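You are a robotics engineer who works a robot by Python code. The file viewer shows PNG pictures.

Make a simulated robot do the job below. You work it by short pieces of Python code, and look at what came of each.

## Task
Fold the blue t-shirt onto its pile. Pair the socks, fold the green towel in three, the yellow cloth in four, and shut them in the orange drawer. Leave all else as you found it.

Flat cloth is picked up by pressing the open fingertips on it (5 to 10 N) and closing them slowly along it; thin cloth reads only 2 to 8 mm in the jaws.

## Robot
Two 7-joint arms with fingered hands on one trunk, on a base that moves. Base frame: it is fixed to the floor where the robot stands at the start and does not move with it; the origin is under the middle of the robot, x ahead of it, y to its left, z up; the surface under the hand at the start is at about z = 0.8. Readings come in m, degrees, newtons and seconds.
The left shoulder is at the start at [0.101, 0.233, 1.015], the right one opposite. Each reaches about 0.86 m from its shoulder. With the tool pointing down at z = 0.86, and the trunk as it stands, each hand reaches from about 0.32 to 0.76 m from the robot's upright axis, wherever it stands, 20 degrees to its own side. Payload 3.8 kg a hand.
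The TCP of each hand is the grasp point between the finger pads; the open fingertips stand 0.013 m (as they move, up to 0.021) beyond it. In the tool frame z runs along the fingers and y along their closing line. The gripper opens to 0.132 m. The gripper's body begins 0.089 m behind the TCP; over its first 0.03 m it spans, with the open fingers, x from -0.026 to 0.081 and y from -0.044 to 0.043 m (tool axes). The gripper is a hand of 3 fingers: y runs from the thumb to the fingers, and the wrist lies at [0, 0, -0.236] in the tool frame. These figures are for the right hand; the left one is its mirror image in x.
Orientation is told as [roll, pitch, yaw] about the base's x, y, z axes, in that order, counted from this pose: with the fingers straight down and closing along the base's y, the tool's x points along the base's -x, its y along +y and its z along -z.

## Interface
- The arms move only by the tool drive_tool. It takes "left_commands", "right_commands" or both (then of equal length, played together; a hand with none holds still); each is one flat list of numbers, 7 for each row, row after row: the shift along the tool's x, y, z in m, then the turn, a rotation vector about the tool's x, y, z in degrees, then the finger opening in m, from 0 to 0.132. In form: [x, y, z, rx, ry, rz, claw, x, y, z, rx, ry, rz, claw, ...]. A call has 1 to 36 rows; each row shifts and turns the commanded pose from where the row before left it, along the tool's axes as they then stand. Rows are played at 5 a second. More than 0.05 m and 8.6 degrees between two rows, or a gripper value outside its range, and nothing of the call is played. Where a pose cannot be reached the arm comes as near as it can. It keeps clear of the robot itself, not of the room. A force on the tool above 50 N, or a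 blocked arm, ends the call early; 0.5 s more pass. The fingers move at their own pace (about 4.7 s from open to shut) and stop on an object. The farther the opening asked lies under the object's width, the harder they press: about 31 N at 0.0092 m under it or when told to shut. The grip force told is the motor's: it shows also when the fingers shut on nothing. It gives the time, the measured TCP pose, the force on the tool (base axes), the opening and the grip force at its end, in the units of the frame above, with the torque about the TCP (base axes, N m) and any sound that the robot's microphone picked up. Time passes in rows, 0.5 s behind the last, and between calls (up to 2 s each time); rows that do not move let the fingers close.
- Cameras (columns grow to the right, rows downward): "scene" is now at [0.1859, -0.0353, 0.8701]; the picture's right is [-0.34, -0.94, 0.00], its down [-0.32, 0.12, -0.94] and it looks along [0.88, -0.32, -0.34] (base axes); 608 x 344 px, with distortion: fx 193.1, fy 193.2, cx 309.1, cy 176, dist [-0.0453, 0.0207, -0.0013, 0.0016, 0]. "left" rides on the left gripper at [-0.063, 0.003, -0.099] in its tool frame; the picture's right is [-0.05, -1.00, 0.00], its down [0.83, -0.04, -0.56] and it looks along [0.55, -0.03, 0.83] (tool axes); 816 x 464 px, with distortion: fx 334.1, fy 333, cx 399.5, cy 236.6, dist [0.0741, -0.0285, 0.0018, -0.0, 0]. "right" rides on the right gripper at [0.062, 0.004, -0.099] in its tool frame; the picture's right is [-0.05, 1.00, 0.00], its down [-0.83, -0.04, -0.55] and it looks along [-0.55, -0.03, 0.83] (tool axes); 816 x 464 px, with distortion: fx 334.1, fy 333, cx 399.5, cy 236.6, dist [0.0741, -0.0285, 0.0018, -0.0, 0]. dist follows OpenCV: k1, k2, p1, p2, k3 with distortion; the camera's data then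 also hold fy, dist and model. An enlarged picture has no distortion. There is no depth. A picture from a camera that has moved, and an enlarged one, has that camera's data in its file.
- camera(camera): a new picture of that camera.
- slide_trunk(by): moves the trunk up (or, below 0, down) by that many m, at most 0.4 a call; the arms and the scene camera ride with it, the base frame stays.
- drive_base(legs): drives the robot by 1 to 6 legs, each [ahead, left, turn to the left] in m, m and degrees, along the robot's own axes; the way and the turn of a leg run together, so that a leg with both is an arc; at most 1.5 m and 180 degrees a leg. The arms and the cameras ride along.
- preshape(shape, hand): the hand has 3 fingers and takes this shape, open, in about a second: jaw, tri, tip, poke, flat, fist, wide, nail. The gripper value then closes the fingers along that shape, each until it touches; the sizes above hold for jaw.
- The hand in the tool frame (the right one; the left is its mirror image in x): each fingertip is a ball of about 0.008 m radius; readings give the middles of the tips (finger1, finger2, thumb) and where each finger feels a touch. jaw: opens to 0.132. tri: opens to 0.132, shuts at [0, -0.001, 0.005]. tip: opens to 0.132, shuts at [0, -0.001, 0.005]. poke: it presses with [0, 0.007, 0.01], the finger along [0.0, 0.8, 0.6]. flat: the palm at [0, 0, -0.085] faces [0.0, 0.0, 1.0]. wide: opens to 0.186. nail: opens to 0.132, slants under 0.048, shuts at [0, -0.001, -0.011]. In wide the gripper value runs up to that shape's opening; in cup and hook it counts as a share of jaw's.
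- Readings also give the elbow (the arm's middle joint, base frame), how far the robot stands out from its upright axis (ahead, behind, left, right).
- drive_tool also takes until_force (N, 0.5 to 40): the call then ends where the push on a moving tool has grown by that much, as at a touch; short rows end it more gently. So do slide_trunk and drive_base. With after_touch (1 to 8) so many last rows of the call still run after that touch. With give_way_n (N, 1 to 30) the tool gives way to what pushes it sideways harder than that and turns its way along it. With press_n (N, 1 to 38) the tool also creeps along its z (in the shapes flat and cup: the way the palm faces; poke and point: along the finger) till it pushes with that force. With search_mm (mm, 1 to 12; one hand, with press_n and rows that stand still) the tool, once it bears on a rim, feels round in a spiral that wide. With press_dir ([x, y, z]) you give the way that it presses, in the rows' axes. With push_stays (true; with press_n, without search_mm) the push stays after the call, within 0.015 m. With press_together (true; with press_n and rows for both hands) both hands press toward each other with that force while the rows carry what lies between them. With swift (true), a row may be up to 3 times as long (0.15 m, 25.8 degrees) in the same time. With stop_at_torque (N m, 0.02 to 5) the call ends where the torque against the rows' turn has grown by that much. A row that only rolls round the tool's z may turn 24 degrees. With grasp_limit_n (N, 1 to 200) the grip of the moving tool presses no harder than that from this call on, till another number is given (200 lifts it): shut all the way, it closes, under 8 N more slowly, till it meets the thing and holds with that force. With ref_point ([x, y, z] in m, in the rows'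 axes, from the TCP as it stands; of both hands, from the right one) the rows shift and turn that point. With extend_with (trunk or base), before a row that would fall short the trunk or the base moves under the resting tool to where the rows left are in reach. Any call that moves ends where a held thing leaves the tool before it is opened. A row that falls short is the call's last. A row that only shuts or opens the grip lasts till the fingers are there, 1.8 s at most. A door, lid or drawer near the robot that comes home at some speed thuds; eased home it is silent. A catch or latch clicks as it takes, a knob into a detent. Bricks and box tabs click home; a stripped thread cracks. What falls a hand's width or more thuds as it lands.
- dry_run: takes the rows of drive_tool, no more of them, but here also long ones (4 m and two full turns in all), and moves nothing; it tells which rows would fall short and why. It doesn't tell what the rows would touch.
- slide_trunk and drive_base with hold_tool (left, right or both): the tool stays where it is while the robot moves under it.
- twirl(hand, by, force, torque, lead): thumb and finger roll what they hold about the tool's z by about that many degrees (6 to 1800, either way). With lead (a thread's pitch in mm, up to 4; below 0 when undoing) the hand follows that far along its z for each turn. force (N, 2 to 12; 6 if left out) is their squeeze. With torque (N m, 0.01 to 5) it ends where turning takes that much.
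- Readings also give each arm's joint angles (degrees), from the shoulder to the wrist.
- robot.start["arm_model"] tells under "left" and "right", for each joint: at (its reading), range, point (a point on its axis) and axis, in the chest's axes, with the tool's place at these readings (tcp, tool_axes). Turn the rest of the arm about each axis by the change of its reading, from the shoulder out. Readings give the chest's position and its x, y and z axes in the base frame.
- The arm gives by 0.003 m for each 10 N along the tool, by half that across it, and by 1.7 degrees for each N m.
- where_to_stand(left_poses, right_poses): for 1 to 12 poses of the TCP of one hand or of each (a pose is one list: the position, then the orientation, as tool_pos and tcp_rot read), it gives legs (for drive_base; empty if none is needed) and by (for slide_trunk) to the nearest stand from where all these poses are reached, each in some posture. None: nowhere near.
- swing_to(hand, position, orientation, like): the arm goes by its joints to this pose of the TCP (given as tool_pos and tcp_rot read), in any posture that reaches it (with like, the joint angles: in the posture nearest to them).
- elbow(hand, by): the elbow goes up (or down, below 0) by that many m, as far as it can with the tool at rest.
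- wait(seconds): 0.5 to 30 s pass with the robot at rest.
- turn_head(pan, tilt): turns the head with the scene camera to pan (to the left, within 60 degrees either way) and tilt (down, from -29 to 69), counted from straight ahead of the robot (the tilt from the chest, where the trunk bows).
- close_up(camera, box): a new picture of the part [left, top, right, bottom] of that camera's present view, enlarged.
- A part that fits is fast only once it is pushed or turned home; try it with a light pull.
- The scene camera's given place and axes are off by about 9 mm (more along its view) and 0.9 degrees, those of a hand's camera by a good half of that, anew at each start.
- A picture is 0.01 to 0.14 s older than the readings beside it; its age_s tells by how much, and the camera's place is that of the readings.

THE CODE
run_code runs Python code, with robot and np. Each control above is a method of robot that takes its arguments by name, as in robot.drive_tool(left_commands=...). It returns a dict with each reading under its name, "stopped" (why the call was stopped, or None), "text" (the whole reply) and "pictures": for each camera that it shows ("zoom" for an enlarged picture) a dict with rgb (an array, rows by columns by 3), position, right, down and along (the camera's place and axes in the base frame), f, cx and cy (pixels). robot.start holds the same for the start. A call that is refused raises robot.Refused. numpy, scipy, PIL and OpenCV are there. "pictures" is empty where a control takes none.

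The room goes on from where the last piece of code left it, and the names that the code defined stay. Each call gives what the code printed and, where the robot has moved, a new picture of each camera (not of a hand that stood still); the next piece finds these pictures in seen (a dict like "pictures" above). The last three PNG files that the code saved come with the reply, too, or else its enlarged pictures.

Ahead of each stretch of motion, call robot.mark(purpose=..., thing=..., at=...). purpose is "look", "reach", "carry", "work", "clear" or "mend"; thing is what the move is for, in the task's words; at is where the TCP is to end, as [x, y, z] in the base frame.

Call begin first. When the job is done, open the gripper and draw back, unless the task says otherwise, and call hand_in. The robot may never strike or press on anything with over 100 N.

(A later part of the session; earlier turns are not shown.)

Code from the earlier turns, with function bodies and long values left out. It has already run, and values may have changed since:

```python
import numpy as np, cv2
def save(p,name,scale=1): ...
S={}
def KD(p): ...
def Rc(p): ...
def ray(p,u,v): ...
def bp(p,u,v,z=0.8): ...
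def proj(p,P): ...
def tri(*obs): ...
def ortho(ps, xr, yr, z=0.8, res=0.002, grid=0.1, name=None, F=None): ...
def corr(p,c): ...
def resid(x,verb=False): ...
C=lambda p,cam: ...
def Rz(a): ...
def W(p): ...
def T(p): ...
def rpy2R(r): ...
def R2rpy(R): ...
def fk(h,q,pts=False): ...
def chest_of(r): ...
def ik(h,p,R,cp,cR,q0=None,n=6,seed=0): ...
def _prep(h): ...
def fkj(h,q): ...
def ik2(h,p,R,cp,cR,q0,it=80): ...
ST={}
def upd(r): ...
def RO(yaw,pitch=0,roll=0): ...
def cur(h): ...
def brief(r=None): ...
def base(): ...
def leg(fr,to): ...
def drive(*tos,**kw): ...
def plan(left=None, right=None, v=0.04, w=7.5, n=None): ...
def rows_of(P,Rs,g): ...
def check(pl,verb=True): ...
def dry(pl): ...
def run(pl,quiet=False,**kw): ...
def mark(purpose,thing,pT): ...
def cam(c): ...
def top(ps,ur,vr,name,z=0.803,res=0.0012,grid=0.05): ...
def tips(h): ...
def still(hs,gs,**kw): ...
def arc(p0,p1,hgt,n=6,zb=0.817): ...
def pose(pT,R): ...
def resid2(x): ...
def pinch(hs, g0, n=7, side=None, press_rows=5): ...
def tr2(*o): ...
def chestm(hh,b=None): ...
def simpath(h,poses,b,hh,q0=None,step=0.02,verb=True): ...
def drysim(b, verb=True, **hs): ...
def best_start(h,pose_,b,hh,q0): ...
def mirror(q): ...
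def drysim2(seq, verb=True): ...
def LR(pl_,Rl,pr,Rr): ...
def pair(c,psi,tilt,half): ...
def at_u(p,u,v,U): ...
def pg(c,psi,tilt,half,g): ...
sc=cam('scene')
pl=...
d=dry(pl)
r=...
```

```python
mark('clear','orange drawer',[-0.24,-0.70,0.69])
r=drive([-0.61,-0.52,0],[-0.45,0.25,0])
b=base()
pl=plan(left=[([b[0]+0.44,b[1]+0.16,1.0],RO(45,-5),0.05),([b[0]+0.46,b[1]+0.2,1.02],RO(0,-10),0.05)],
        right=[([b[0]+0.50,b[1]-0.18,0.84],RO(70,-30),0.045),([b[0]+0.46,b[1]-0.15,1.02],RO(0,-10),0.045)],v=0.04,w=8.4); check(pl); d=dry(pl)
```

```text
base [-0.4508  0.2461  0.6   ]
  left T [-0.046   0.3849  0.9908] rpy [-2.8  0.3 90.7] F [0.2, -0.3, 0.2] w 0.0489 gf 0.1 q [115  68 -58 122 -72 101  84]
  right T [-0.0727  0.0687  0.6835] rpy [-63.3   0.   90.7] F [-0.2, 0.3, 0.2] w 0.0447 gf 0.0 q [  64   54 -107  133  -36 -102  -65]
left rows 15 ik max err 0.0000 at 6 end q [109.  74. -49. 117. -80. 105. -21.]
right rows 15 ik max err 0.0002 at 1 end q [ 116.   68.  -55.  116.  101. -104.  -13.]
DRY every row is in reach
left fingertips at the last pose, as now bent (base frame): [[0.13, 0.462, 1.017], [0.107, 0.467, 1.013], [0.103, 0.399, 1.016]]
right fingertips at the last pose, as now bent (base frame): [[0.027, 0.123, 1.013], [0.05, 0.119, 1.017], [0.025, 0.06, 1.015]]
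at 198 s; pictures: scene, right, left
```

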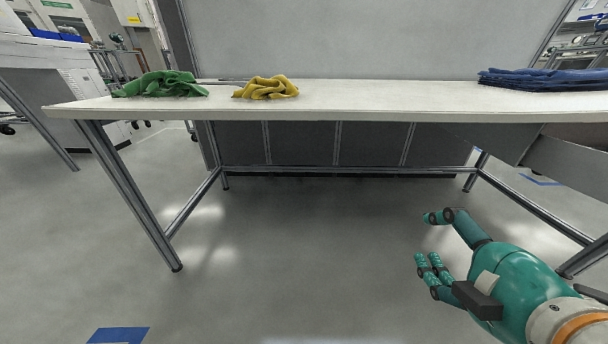

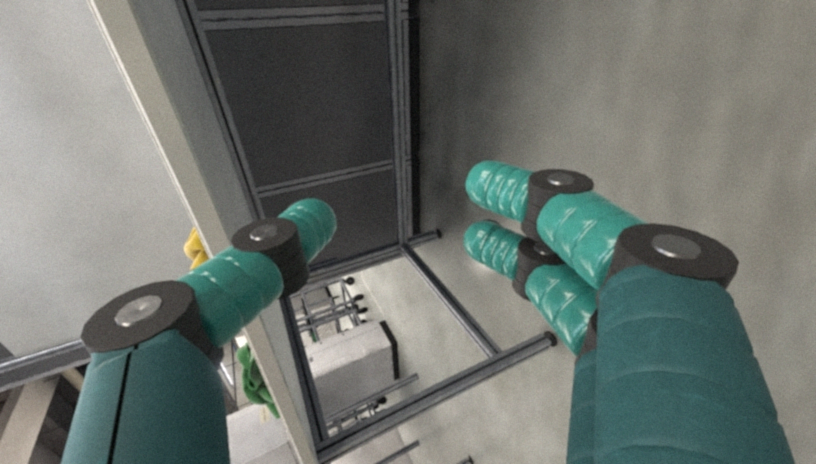

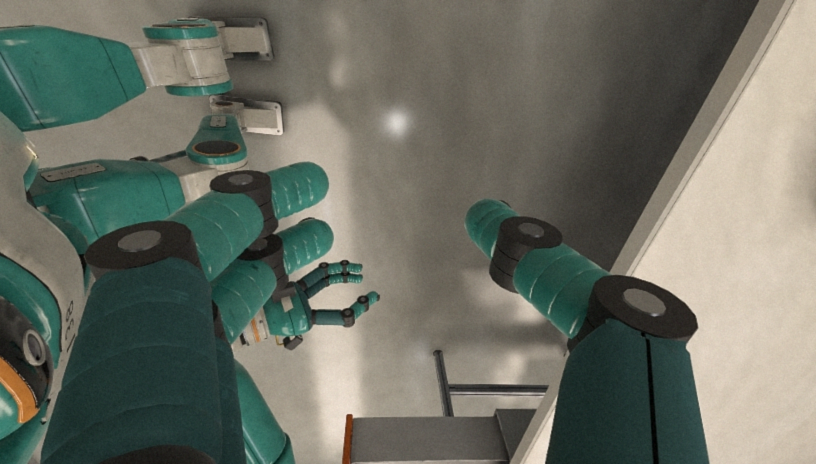

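```python
mark('reach','socks',[0.72,0.45,0.82])
if 'every row' in d['text']:
    r=run(pl,quiet=True)
    r=drive([0.10,0.60,0])
    rp,lp,sc=cam('right'),cam('left'),cam('scene'); S['r3'],S['l3'],S['c3']=rp,lp,sc
    top([rp],(0.25,1.05),(0.1,1.0),'tr',z=0.807,res=0.001)
    top([lp],(0.25,1.05),(0.1,1.0),'tl',z=0.807,res=0.001)
```

```text
base [0.0939 0.6003 0.    ]
  left T [0.5584 0.7949 1.0205] rpy [ -0.  -10.   -0.6] F [0.5, -0.1, 0.3] w 0.0489 gf 0.1 q [113  76 -54 117 -78 103 -21]
  right T [0.5538 0.4452 1.0205] rpy [-0.1 -9.8 -0.8] F [0.0, 1.7, -0.4] w 0.0445 gf 0.1 q [ 117   68  -58  116  102 -102  -14]
at 205 s; pictures: scene, right, left, tr.png, tl.png
```

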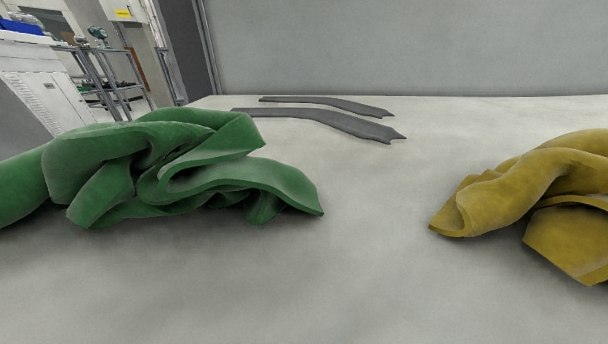

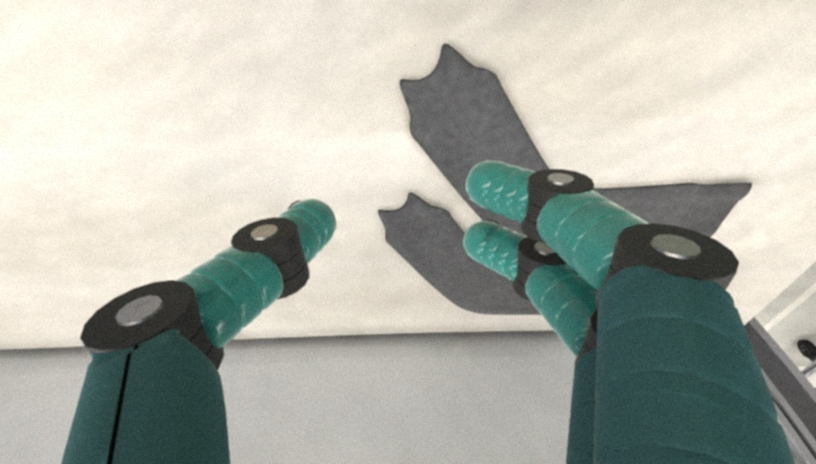

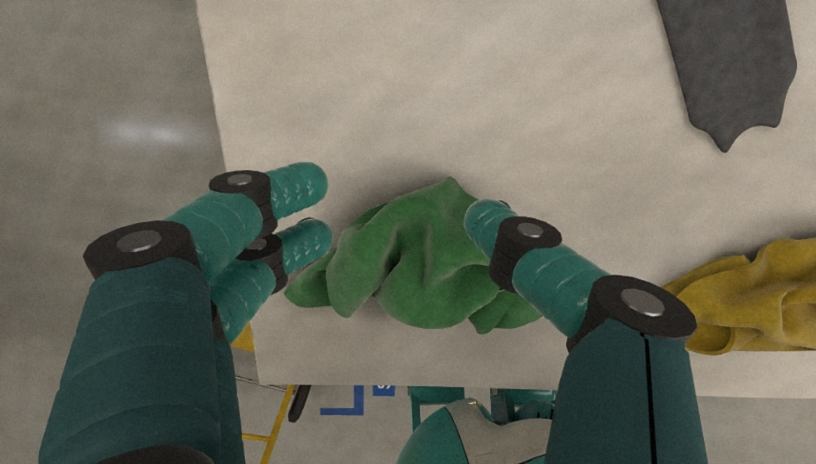

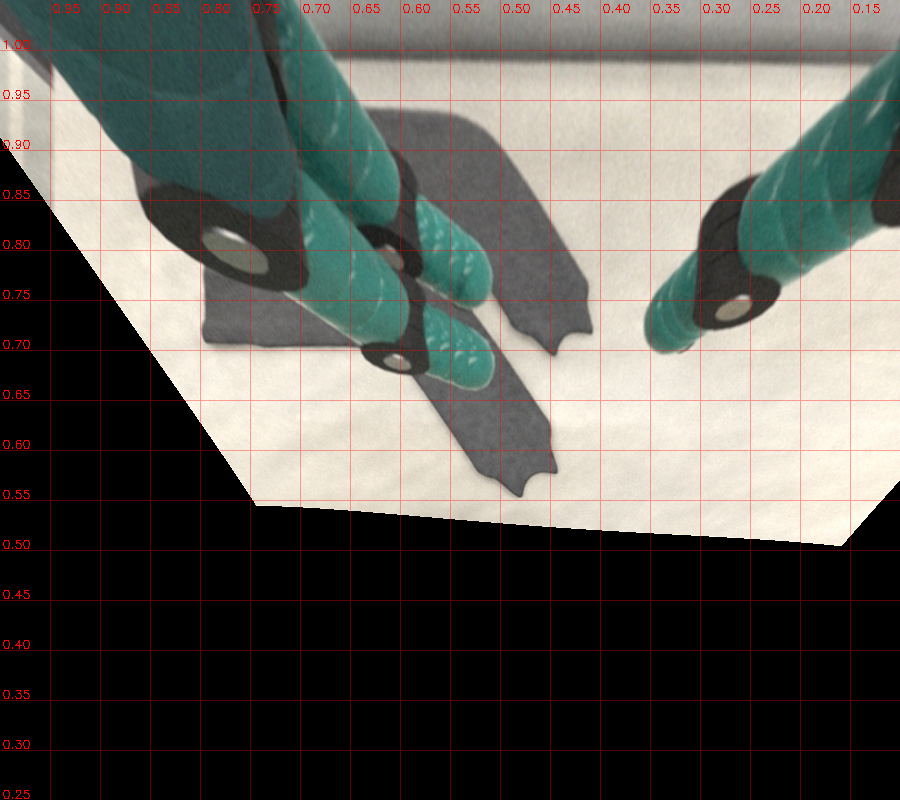

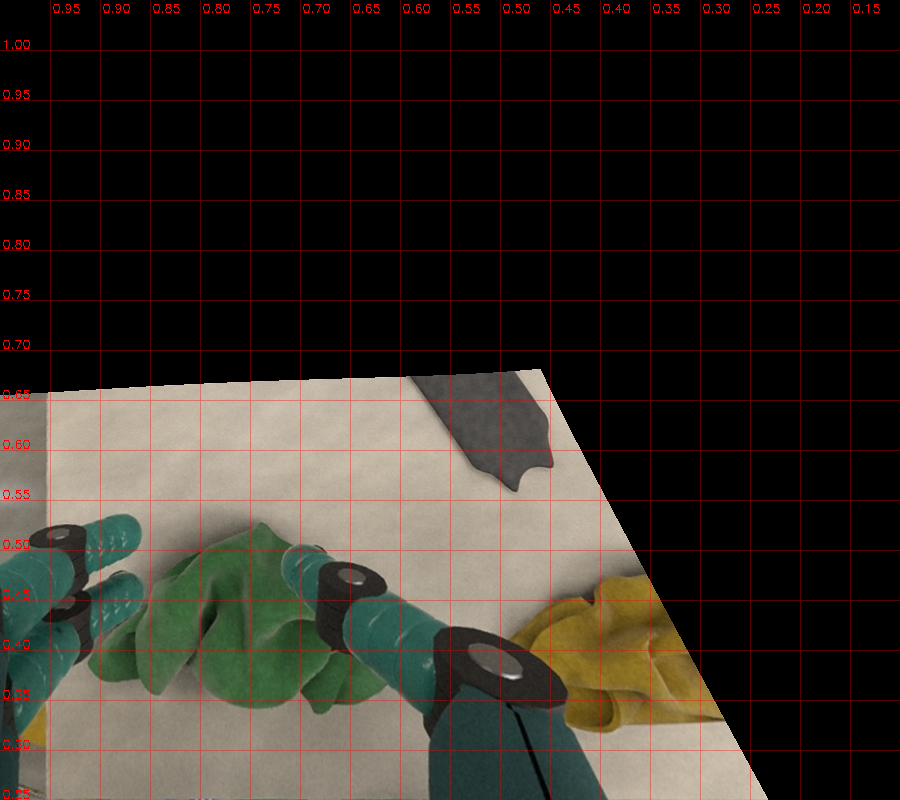

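```python
for b in ([0.12,0.60,-20],[0.13,0.60,-20],[0.12,0.62,-25],[0.11,0.62,-30],[0.135,0.56,-15]):
  for pit in (0,-6):
    seq=[(b,LR([0.75,0.72,0.93],RO(90,-10),[0.70,0.45,0.93],RO(-30))),(b,LR([0.86,0.717,0.88],RO(180,-10),[0.73,0.457,0.88],RO(-56))),(b,LR([0.882,0.717,0.818],RO(180,pit),[0.75,0.457,0.818],RO(-56))),
         (b,LR([0.84,0.75,0.93],RO(180,-8),[0.70,0.49,0.93],RO(-56))),(b,LR([0.745,0.752,0.825],RO(180,0),[0.61,0.49,0.825],RO(-56)))]
    print(b,pit,end=''); drysim2(seq)
r=robot.where_to_stand(left_poses=[pose([0.882,0.717,0.818],RO(180,0))],right_poses=[pose([0.75,0.457,0.818],RO(-56))]); print(r['text'],base())
```

```text
[0.12, 0.6, -20] 0    right hand would fall short: row 3 (row 3: the arm is stretched; short by 0.051 m and 0.0 degrees; another posture of the arm reaches the last pose; w
[0.12, 0.6, -20] -6    right hand would fall short: row 3 (row 3: the arm is stretched; short by 0.051 m and 0.0 degrees; another posture of the arm reaches the last pose; w
[0.13, 0.6, -20] 0    right hand would fall short: row 3 (row 3: the arm is stretched; short by 0.019 m and 0.0 degrees; another posture of the arm reaches the last pose; w
[0.13, 0.6, -20] -6    right hand would fall short: row 3 (row 3: the arm is stretched; short by 0.019 m and 0.0 degrees; another posture of the arm reaches the last pose; w
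[0.12, 0.62, -25] 0    right hand would fall short: row 2, 3, 4 (row 2: the arm is stretched; short by 0.028 m and 11.0 degrees; another posture of the arm reaches the last 
[0.12, 0.62, -25] -6    right hand would fall short: row 2, 3, 4 (row 2: the arm is stretched; short by 0.028 m and 11.0 degrees; another posture of the arm reaches the last 
[0.11, 0.62, -30] 0    right hand would fall short: row 1, 2, 3, 4 (row 1: the arm is stretched; short by 0.021 m and 1.0 degrees; the last pose is in reach with the trunk m
[0.11, 0.62, -30] -6    right hand would fall short: row 1, 2, 3, 4 (row 1: the arm is stretched; short by 0.021 m and 1.0 degrees; the last pose is in reach with the trunk m
[0.135, 0.56, -15] 0    every row is in reach
[0.135, 0.56, -15] -6    every row is in reach
legs: [[0.6, 0.525, 0.0], [0.0, 0.0, -60.0]]
by: -0.1 [0.0939 0.6003 0.    ]
at 205 s; pictures: scene
```

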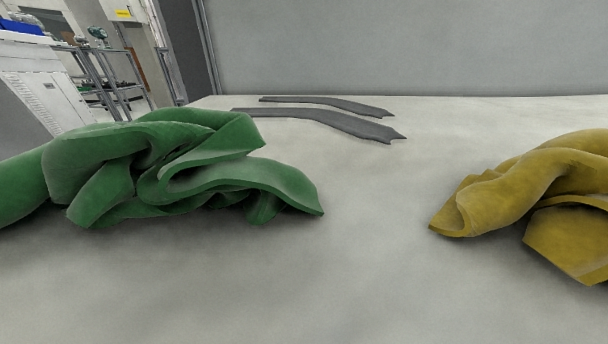

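```python
mark('reach','socks',[0.882,0.717,0.818])
r=drive([0.135,0.565,-14])
pl=plan(left=[([0.74,0.70,0.97],RO(85,-10),0.045),([0.845,0.717,0.895],RO(180,-10),0.042)],right=[([0.63,0.38,0.97],RO(-35,-5),0.045),([0.73,0.45,0.885],RO(-56,-3),0.042)],v=0.04,w=8.4); check(pl); d=dry(pl)
if 'every row' in d['text']:
    r=run(pl)
    rp,lp=cam('right'),cam('left'); S['r4'],S['l4']=rp,lp
    top([rp],(0.5,1.02),(0.3,0.9),'tr',z=0.808,res=0.0007)
    top([lp],(0.5,1.02),(0.3,0.9),'tl',z=0.808,res=0.0007)
```

```text
base [  0.1349   0.5649 -13.9   ]
  left T [0.6326 0.6416 1.02  ] rpy [  0.  -10.  -14.6] F [0.3, -0.3, 0.6] w 0.0489 gf 0.0 q [113  76 -54 117 -78 103 -21]
  right T [0.5438 0.303  1.0198] rpy [ -0.1  -9.7 -14.7] F [0.6, 1.6, -0.5] w 0.0445 gf 0.0 q [ 117   68  -58  116  102 -102  -14]
left rows 24 ik max err 0.0000 at 0 end q [103.  67. -65.  73. -96.  88. 134.]
right rows 24 ik max err 0.0003 at 13 end q [117.  25. -72.  57.  88. -91.   9.]
DRY every row is in reach
left fingertips at the last pose, as now bent (base frame): [[0.968, 0.478, 0.888], [0.991, 0.472, 0.892], [0.994, 0.54, 0.891]]
right fingertips at the last pose, as now bent (base frame): [[0.837, 0.295, 0.882], [0.846, 0.273, 0.882], [0.783, 0.262, 0.879]]
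  > left joints allow a turn about the tool's z of: [300.0, -40.0]
  > right joints allow a turn about the tool's z of: [160.0, -180.0]
  left T [0.8453 0.7168 0.8953] rpy [ -0.1  10.  180. ] F [-0.1, -0.3, 0.5] w 0.0419 gf 0.0 q [102  67 -64  73 -96  88 134]
  right T [0.729  0.4502 0.8858] rpy [  2.5  -1.8 -56.2] F [0.6, 2.4, 0.1] w 0.0419 gf 0.0 q [117  25 -71  57  87 -92   9]
at 212 s; pictures: scene, right, left, tr.png, tl.png
```

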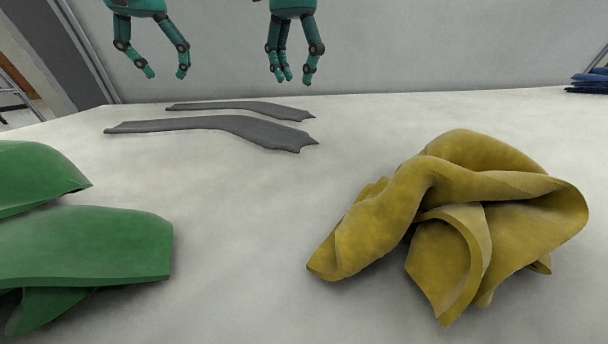

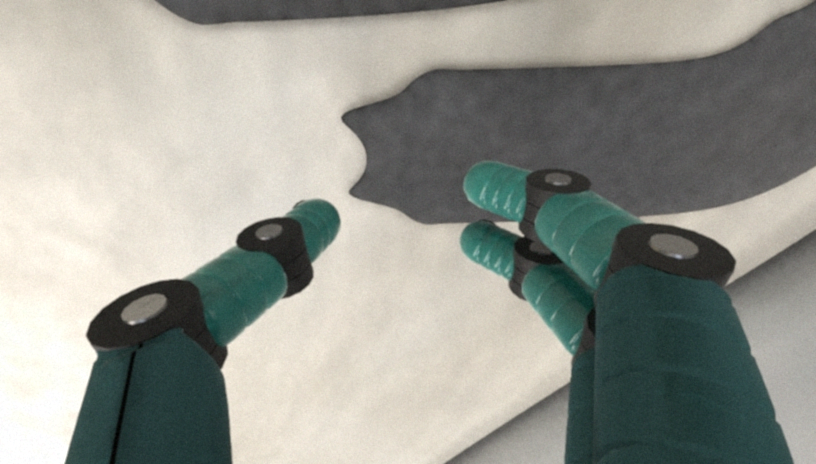

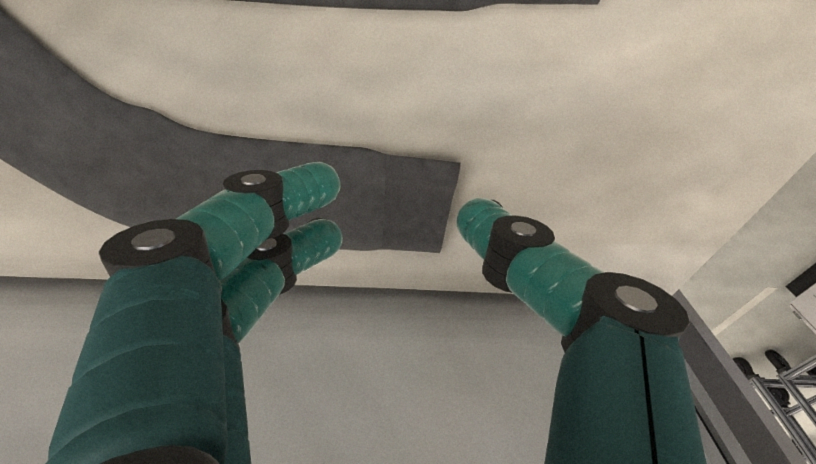

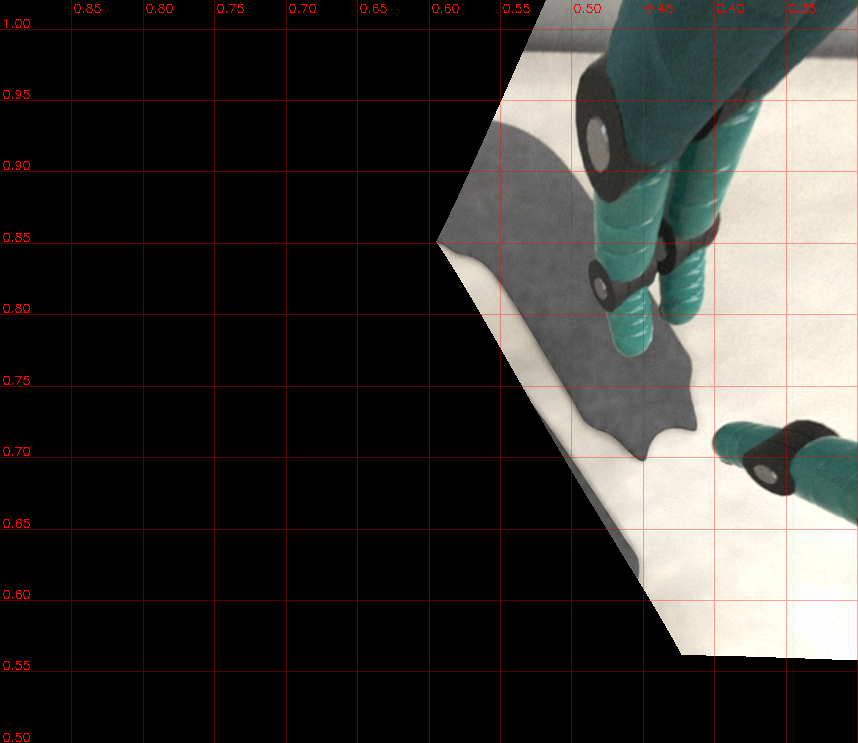

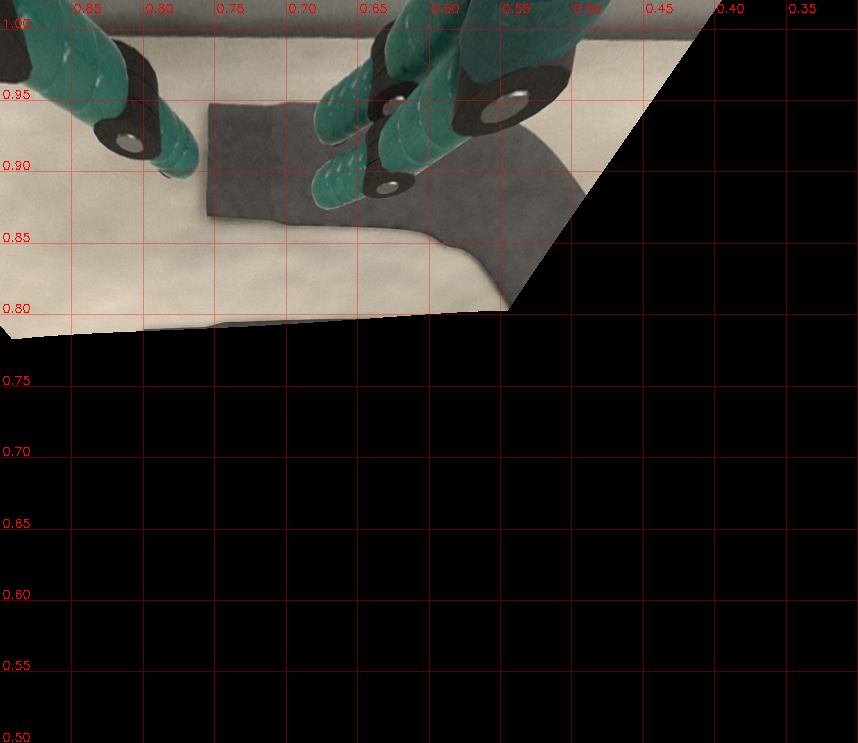

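```python
print('A cuff far corner',T(bp(S['l4'],598,3,0.808)),'A near',T(bp(S['r3'],751,184,0.808)))
ok=False
for uu,pit in ((0.897,-2),(0.895,-4),(0.89,-4),(0.887,-5)):
    pl=plan(left=[([uu-0.01,0.712,0.85],RO(180,pit-2),0.042),([uu,0.712,0.816],RO(180,pit),0.042)],right=[([0.752,0.461,0.85],RO(-57,0),0.042),([0.755,0.462,0.816],RO(-57,0),0.042)],v=0.018)
    d=dry(pl)
    if 'every row' in d['text']: ok=True; break
print(uu,pit,ok)
if ok:
    pl=plan(left=[([uu-0.01,0.712,0.85],RO(180,pit-2),0.042),([uu,0.712,0.829],RO(180,pit),0.042)],right=[([0.752,0.461,0.85],RO(-57,0),0.042),([0.755,0.462,0.828],RO(-57,0),0.042)],v=0.018)
    r=run(pl,quiet=True)
    r=pinch(['left','right'],0.042,n=7,side={'left':1,'right':1},press_rows=5); print(ST['left_fingertips'],ST['right_fingertips'])
```

```text
A cuff far corner [0.7896 0.7997 0.808 ] A near [0.7086 0.7945 0.808 ]
DRY every row is in reach
left fingertips at the last pose, as now bent (base frame): [[1.017, 0.465, 0.81], [1.04, 0.459, 0.811], [1.042, 0.521, 0.812]]
right fingertips at the last pose, as now bent (base frame): [[0.865, 0.301, 0.811], [0.872, 0.278, 0.811], [0.813, 0.269, 0.811]]
0.897 -2 True
pressed [('left', array([0.8971, 0.7118, 0.8219]), [0.1, -1.2, 5.9]), ('right', array([0.7558, 0.4623, 0.8154]), [1.4, 2.5, 5.8])] None
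  > right hand out of reach, approached as far as the arm can: row 5 (row 5: the arm is stretched; short by 0.001 m and 0.0 degrees)
  > left joints allow a turn about the tool's z of: [280.0, -60.0]
  > right joints allow a turn about the tool's z of: [10.0, 0.0]
  left T [0.8973 0.7012 0.8202] rpy [   0.     2.2 -179.9] F [-0.4, 0.0, 9.7] w 0.0108 gf 1.7 q [106  42 -67  24 -96  86 109]
  right T [0.763  0.4671 0.8131] rpy [  0.2  -0.1 -56.7] F [0.3, 2.5, 11.6] w 0.0159 gf 0.0 q [117   2 -71  12  85 -86 -13]
[[-0.0118, 0.009, 0.003], [0.0119, 0.0082, 0.0038], [-0.0004, -0.0084, 0.0014]] [[0.0123, 0.0116, 0.003], [-0.0113, 0.0122, 0.0036], [0.0002, -0.0119, 0.0015]]
at 217 s; pictures: scene, right, left
```

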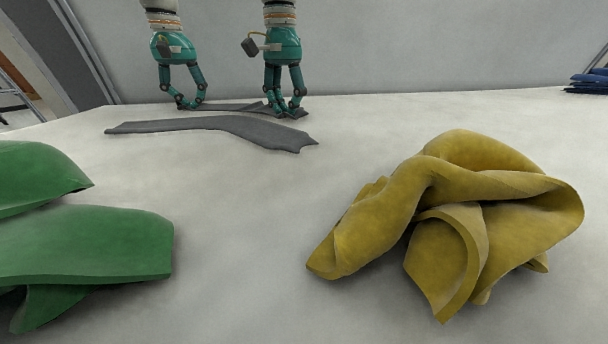

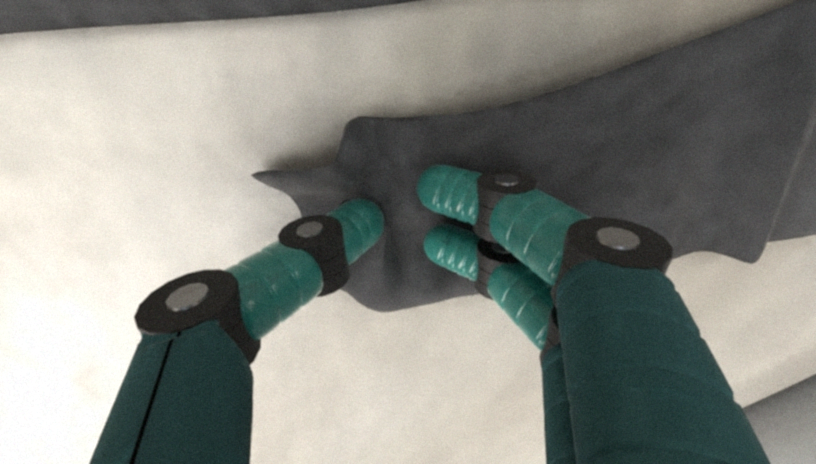

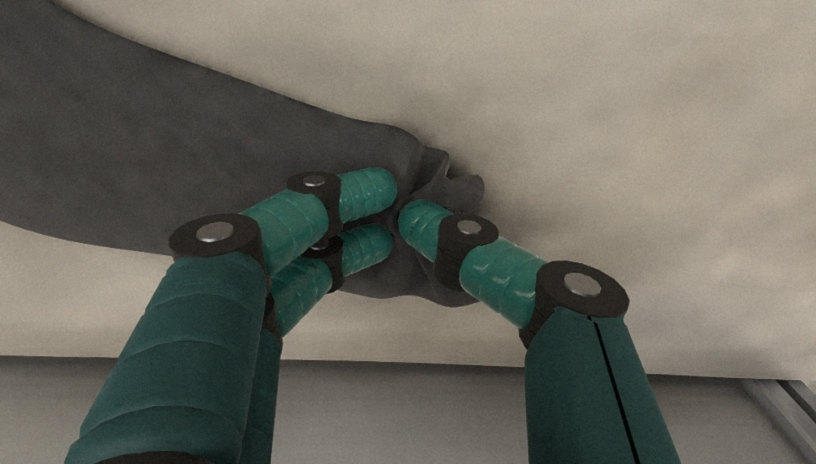

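```python
r=still(['left','right'],[0.008,0.0,0.0,0.0],press_n=6); brief(r); print(ST['left_fingertips'],ST['right_fingertips'])
```

```text
> left joints allow a turn about the tool's z of: [280.0, -60.0]
  > right joints allow a turn about the tool's z of: [190.0, -160.0]
  left T [0.8973 0.7006 0.8202] rpy [  0.    2.1 180. ] F [0.0, 0.3, 6.1] w 0.0039 gf 30.8 q [106  43 -67  25 -96  86 110]
  right T [0.763  0.4674 0.8112] rpy [  0.2   0.  -56.8] F [1.5, 2.8, 5.9] w 0.0091 gf 31.6 q [118  -1 -71   7  85 -86 -16]
[[-0.0115, 0.0047, 0.0031], [0.0122, 0.0031, 0.0027], [0.0001, -0.0028, -0.0001]] [[0.0124, 0.0058, 0.0021], [-0.0119, 0.0076, 0.0022], [-0.0002, -0.0056, -0.0001]]
at 220 s; pictures: scene, right, left
```

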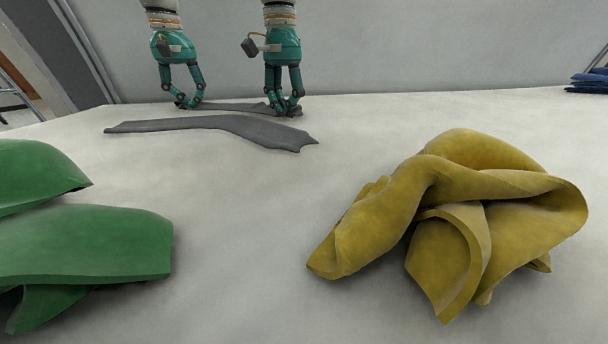

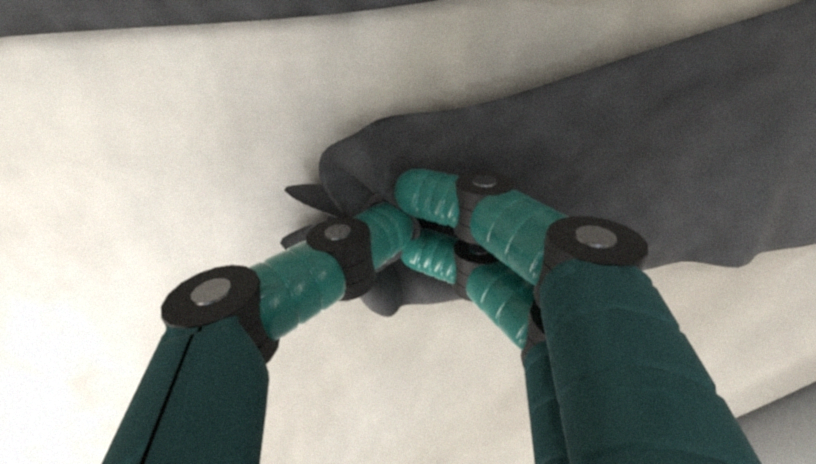

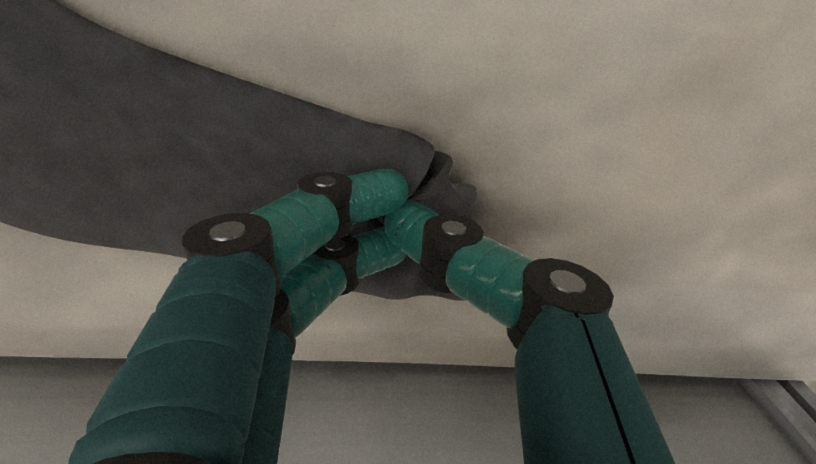

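```python
pl=plan(left=[([0.887,0.702,0.85],RO(180,-2),0),([0.85,0.712,0.92],RO(180,-2),0)],right=[([0.752,0.469,0.845],RO(-57,0),0),([0.72,0.476,0.915],RO(-57,0),0)],v=[0.012,0.02]); d=dry(pl)
if 'every row' in d['text']:
    mark('carry','socks',[0.736,0.742,0.825])
    r=run(pl)
```

```text
DRY every row is in reach
left fingertips at the last pose, as now bent (base frame): [[0.977, 0.499, 0.913], [1.001, 0.496, 0.914], [0.99, 0.505, 0.916]]
right fingertips at the last pose, as now bent (base frame): [[0.811, 0.314, 0.91], [0.82, 0.292, 0.909], [0.805, 0.299, 0.912]]
  > left joints allow a turn about the tool's z of: [290.0, -40.0]
  > right joints allow a turn about the tool's z of: [160.0, -180.0]
  left T [0.8498 0.7123 0.9167] rpy [ -0.1   1.9 180. ] F [0.1, -0.9, 0.2] w 0.0 gf 30.9 q [108  60 -64  57 -92  97 126]
  right T [0.7201 0.4763 0.9119] rpy [ -0.2   0.  -57.1] F [0.8, 3.1, -0.5] w 0.0081 gf 31.2 q [120  20 -70  51  90 -96  10]
at 222 s; pictures: scene, right, left
```

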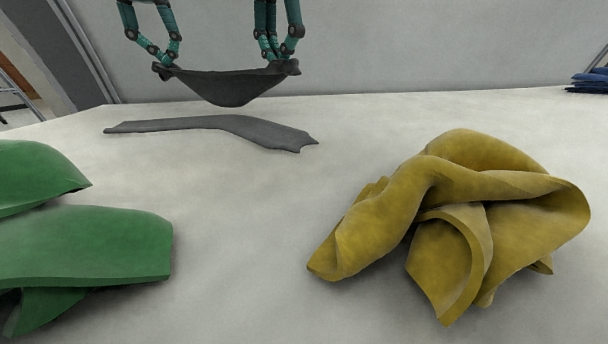

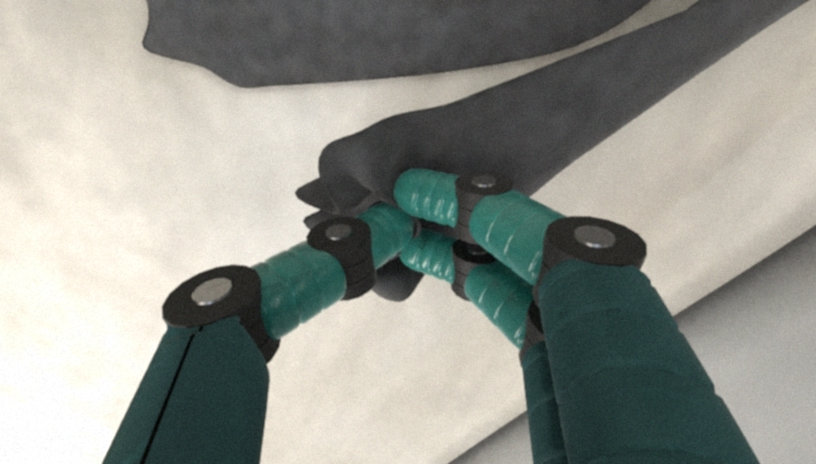

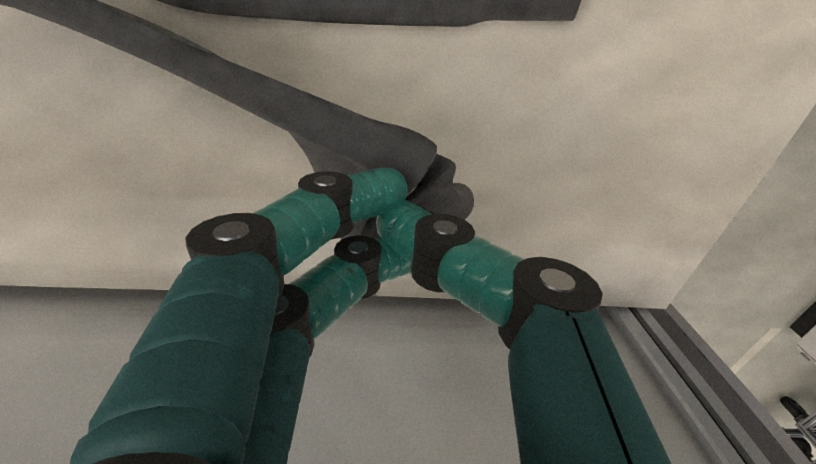

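```python
sc=cam('scene'); nrm=np.array([0.902,-0.431,0]); pl0,pr0=T(cur('left')[0]),T(cur('right')[0])
w_=T(ray(sc,232,107)); o=T(sc['position']); s=((pr0-o)@nrm)/(w_@nrm); print('heel hangs at',o+s*w_)
FL=np.array([0.736,0.744,0.83]); FR=np.array([0.620,0.498,0.824])
offs=[(0.10,0.088),(0.075,0.068),(0.035,0.035),(0,0)]
pl=plan(left=[(FL+nrm*a+[0,0,z_],RO(180,0),0) for a,z_ in offs],right=[(FR+nrm*a+[0,0,z_],RO(-57,0),0) for a,z_ in offs],v=0.012); d=dry(pl)
if 'every row' in d['text']:
    r=run(pl)
    rp,lp=cam('right'),cam('left')
    top([rp],(0.5,1.02),(0.3,0.9),'tr',z=0.81,res=0.0007)
    top([lp],(0.5,1.02),(0.3,0.9),'tl',z=0.81,res=0.0007)
```

```text
heel hangs at [0.7703 0.5814 0.825 ]
DRY every row is in reach
left fingertips at the last pose, as now bent (base frame): [[0.875, 0.564, 0.828], [0.898, 0.557, 0.827], [0.885, 0.556, 0.83]]
right fingertips at the last pose, as now bent (base frame): [[0.718, 0.358, 0.822], [0.727, 0.335, 0.822], [0.713, 0.343, 0.824]]
STOPPED: stopped in row 1 (left hand): the held thing left the tool; the commanded pose is now the measured one
  > left joints allow a turn about the tool's z of: [290.0, -40.0]
  > right joints allow a turn about the tool's z of: [160.0, -180.0]
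  > stopped in row 1 (left hand): the held thing left the tool; the commanded pose is now the measured one
  left T [0.8436 0.7073 0.9174] rpy [  0.3   1.3 180. ] F [0.1, -0.7, 0.1] w 0.0 gf 3.1 q [107  60 -64  59 -92  97 127]
  right T [0.7185 0.4668 0.9115] rpy [ -0.2   0.  -57.1] F [0.7, 2.6, -0.2] w 0.0081 gf 30.9 q [120  22 -70  53  90 -97  10]
at 224 s; pictures: scene, right, left, tr.png, tl.png
```

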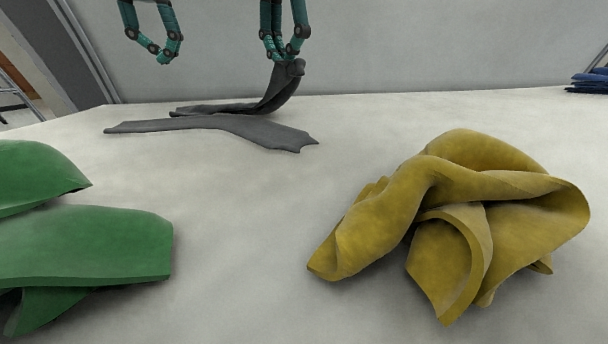

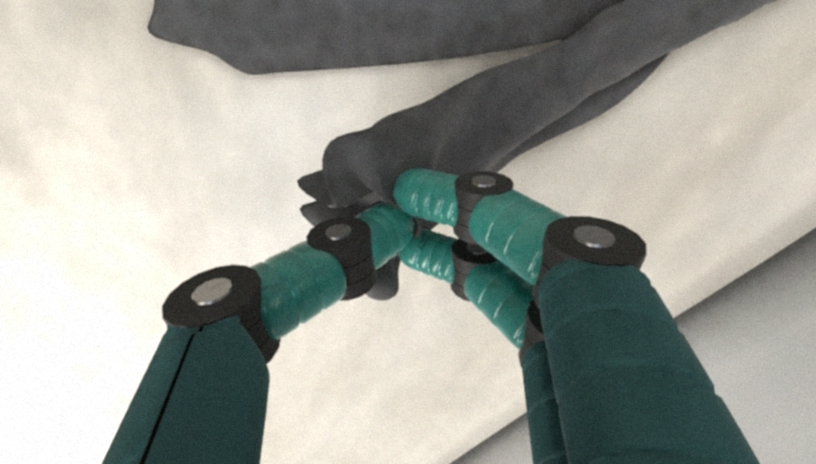

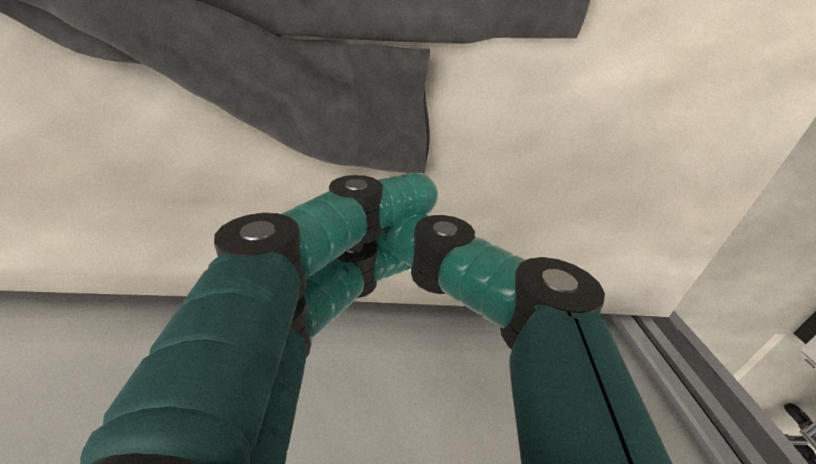

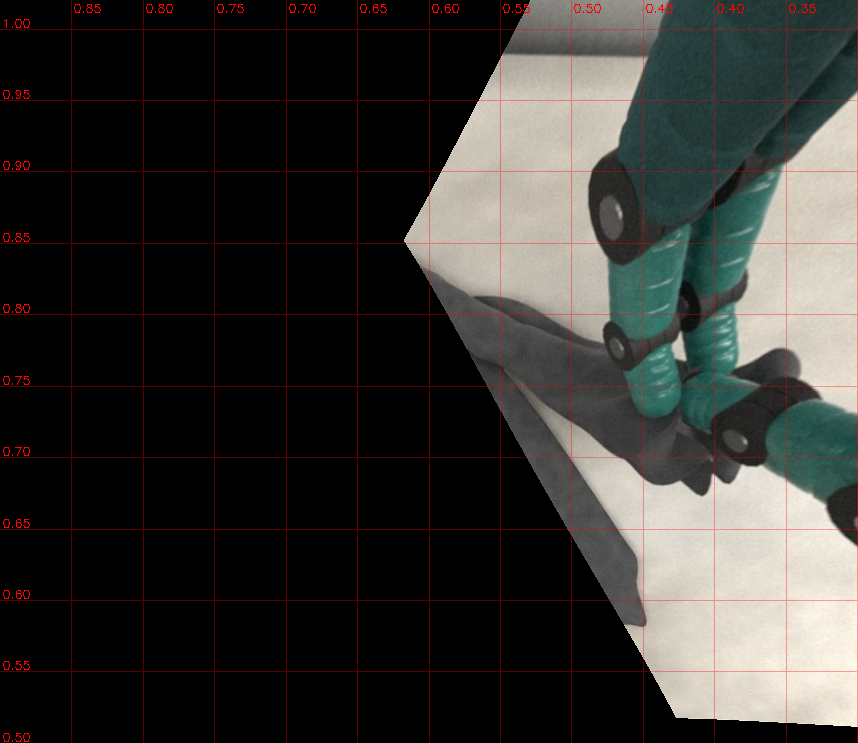

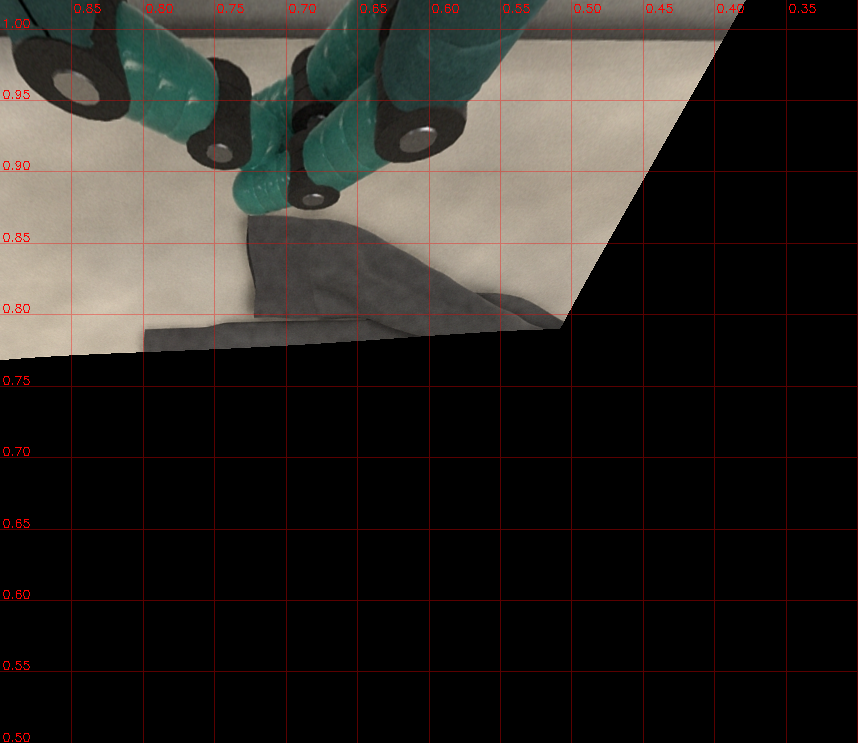

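```python
pl=plan(left=[([0.835,0.70,0.87],RO(100,0),0.062),([0.833,0.70,0.829],RO(90,0),0.062)],v=0.018,n=[12,3]); d=dry(pl)
if 'every row' in d['text']:
    mark('mend','socks',[0.833,0.70,0.82])
    r=run(pl,quiet=True)
    r=still(['left'],[0.062]*5,press_n=7); print(T(cur('left')[0]),ST['left_force'])
    r=still(['left'],list(np.linspace(0.055,0,9))+[0],press_n=7); brief(r); print(ST['left_fingertips'])
```

```text
DRY every row is in reach
left fingertips at the last pose, as now bent (base frame): [[0.978, 0.504, 0.828], [0.97, 0.481, 0.828], [0.969, 0.493, 0.831]]
[0.833  0.6997 0.8197] [0.9, 0.6, 7.5]
  > left joints allow a turn about the tool's z of: [210.0, -130.0]
  left T [0.8322 0.7    0.8164] rpy [-0.1  0.1 89.9] F [-1.1, -0.1, 8.3] w 0.0108 gf 30.5 q [ 98  58 -66  62 -93  88  39]
  right T [0.7179 0.467  0.912 ] rpy [ -0.2   0.  -57.1] F [1.0, 2.6, -0.3] w 0.0081 gf 30.9 q [120  22 -70  53  90 -97  10]
[[-0.0119, 0.0069, 0.0023], [0.0122, 0.0066, 0.0021], [0.0, -0.0058, -0.0005]]
at 235 s; pictures: scene, left
```

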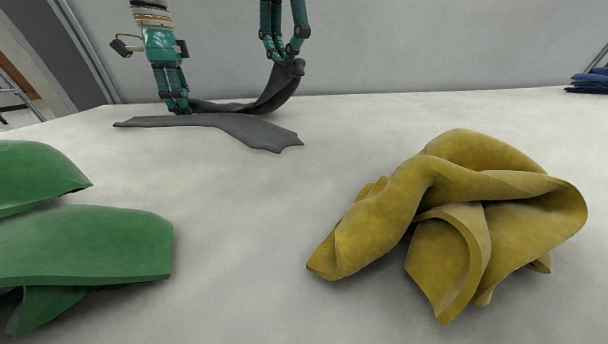

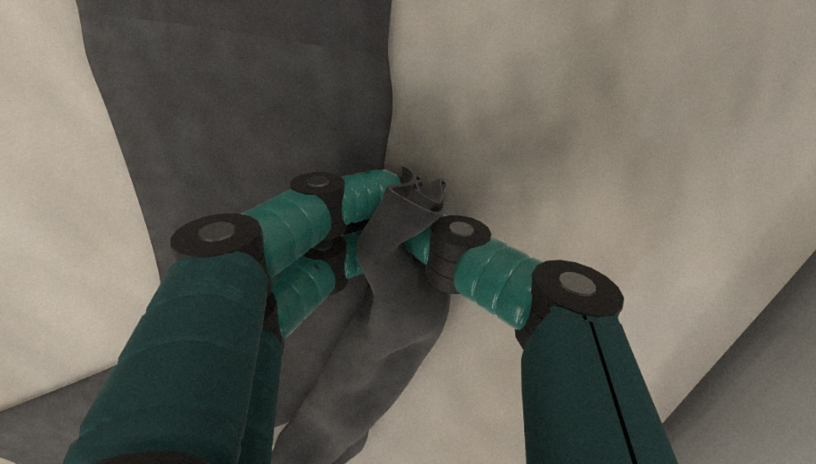

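```python
pl=plan(left=[([0.838,0.705,0.86],RO(90,0),0),([0.85,0.722,0.925],RO(90,0),0)],right=[([0.718,0.467,0.915],RO(-57,0),0),([0.718,0.467,0.922],RO(-57,0),0)],v=[0.012,0.018]); d=dry(pl)
if 'every row' in d['text']:
    r=run(pl)
    rp,lp,sc=cam('right'),cam('left'),cam('scene')
    top([lp,sc],(0.5,1.02),(0.3,0.9),'tl',z=0.808,res=0.0007)
    top([sc],(0.5,1.02),(0.3,0.9),'t',z=0.808,res=0.0007)
```

```text
DRY every row is in reach
left fingertips at the last pose, as now bent (base frame): [[0.988, 0.524, 0.919], [0.983, 0.5, 0.919], [0.998, 0.509, 0.921]]
right fingertips at the last pose, as now bent (base frame): [[0.807, 0.305, 0.92], [0.815, 0.283, 0.92], [0.802, 0.291, 0.922]]
  > left joints allow a turn about the tool's z of: [200.0, -140.0]
  > right joints allow a turn about the tool's z of: [160.0, -180.0]
  left T [0.8508 0.7222 0.9212] rpy [-0.1 -0.3 89.9] F [-0.2, -0.3, 0.2] w 0.0107 gf 30.8 q [108  59 -65  53 -92  99  33]
  right T [0.7186 0.4673 0.9213] rpy [ -0.3   0.  -57.1] F [0.9, 2.6, -0.3] w 0.0075 gf 30.8 q [121  22 -69  52  90 -98  10]
at 241 s; pictures: scene, right, left, tl.png, t.png
```

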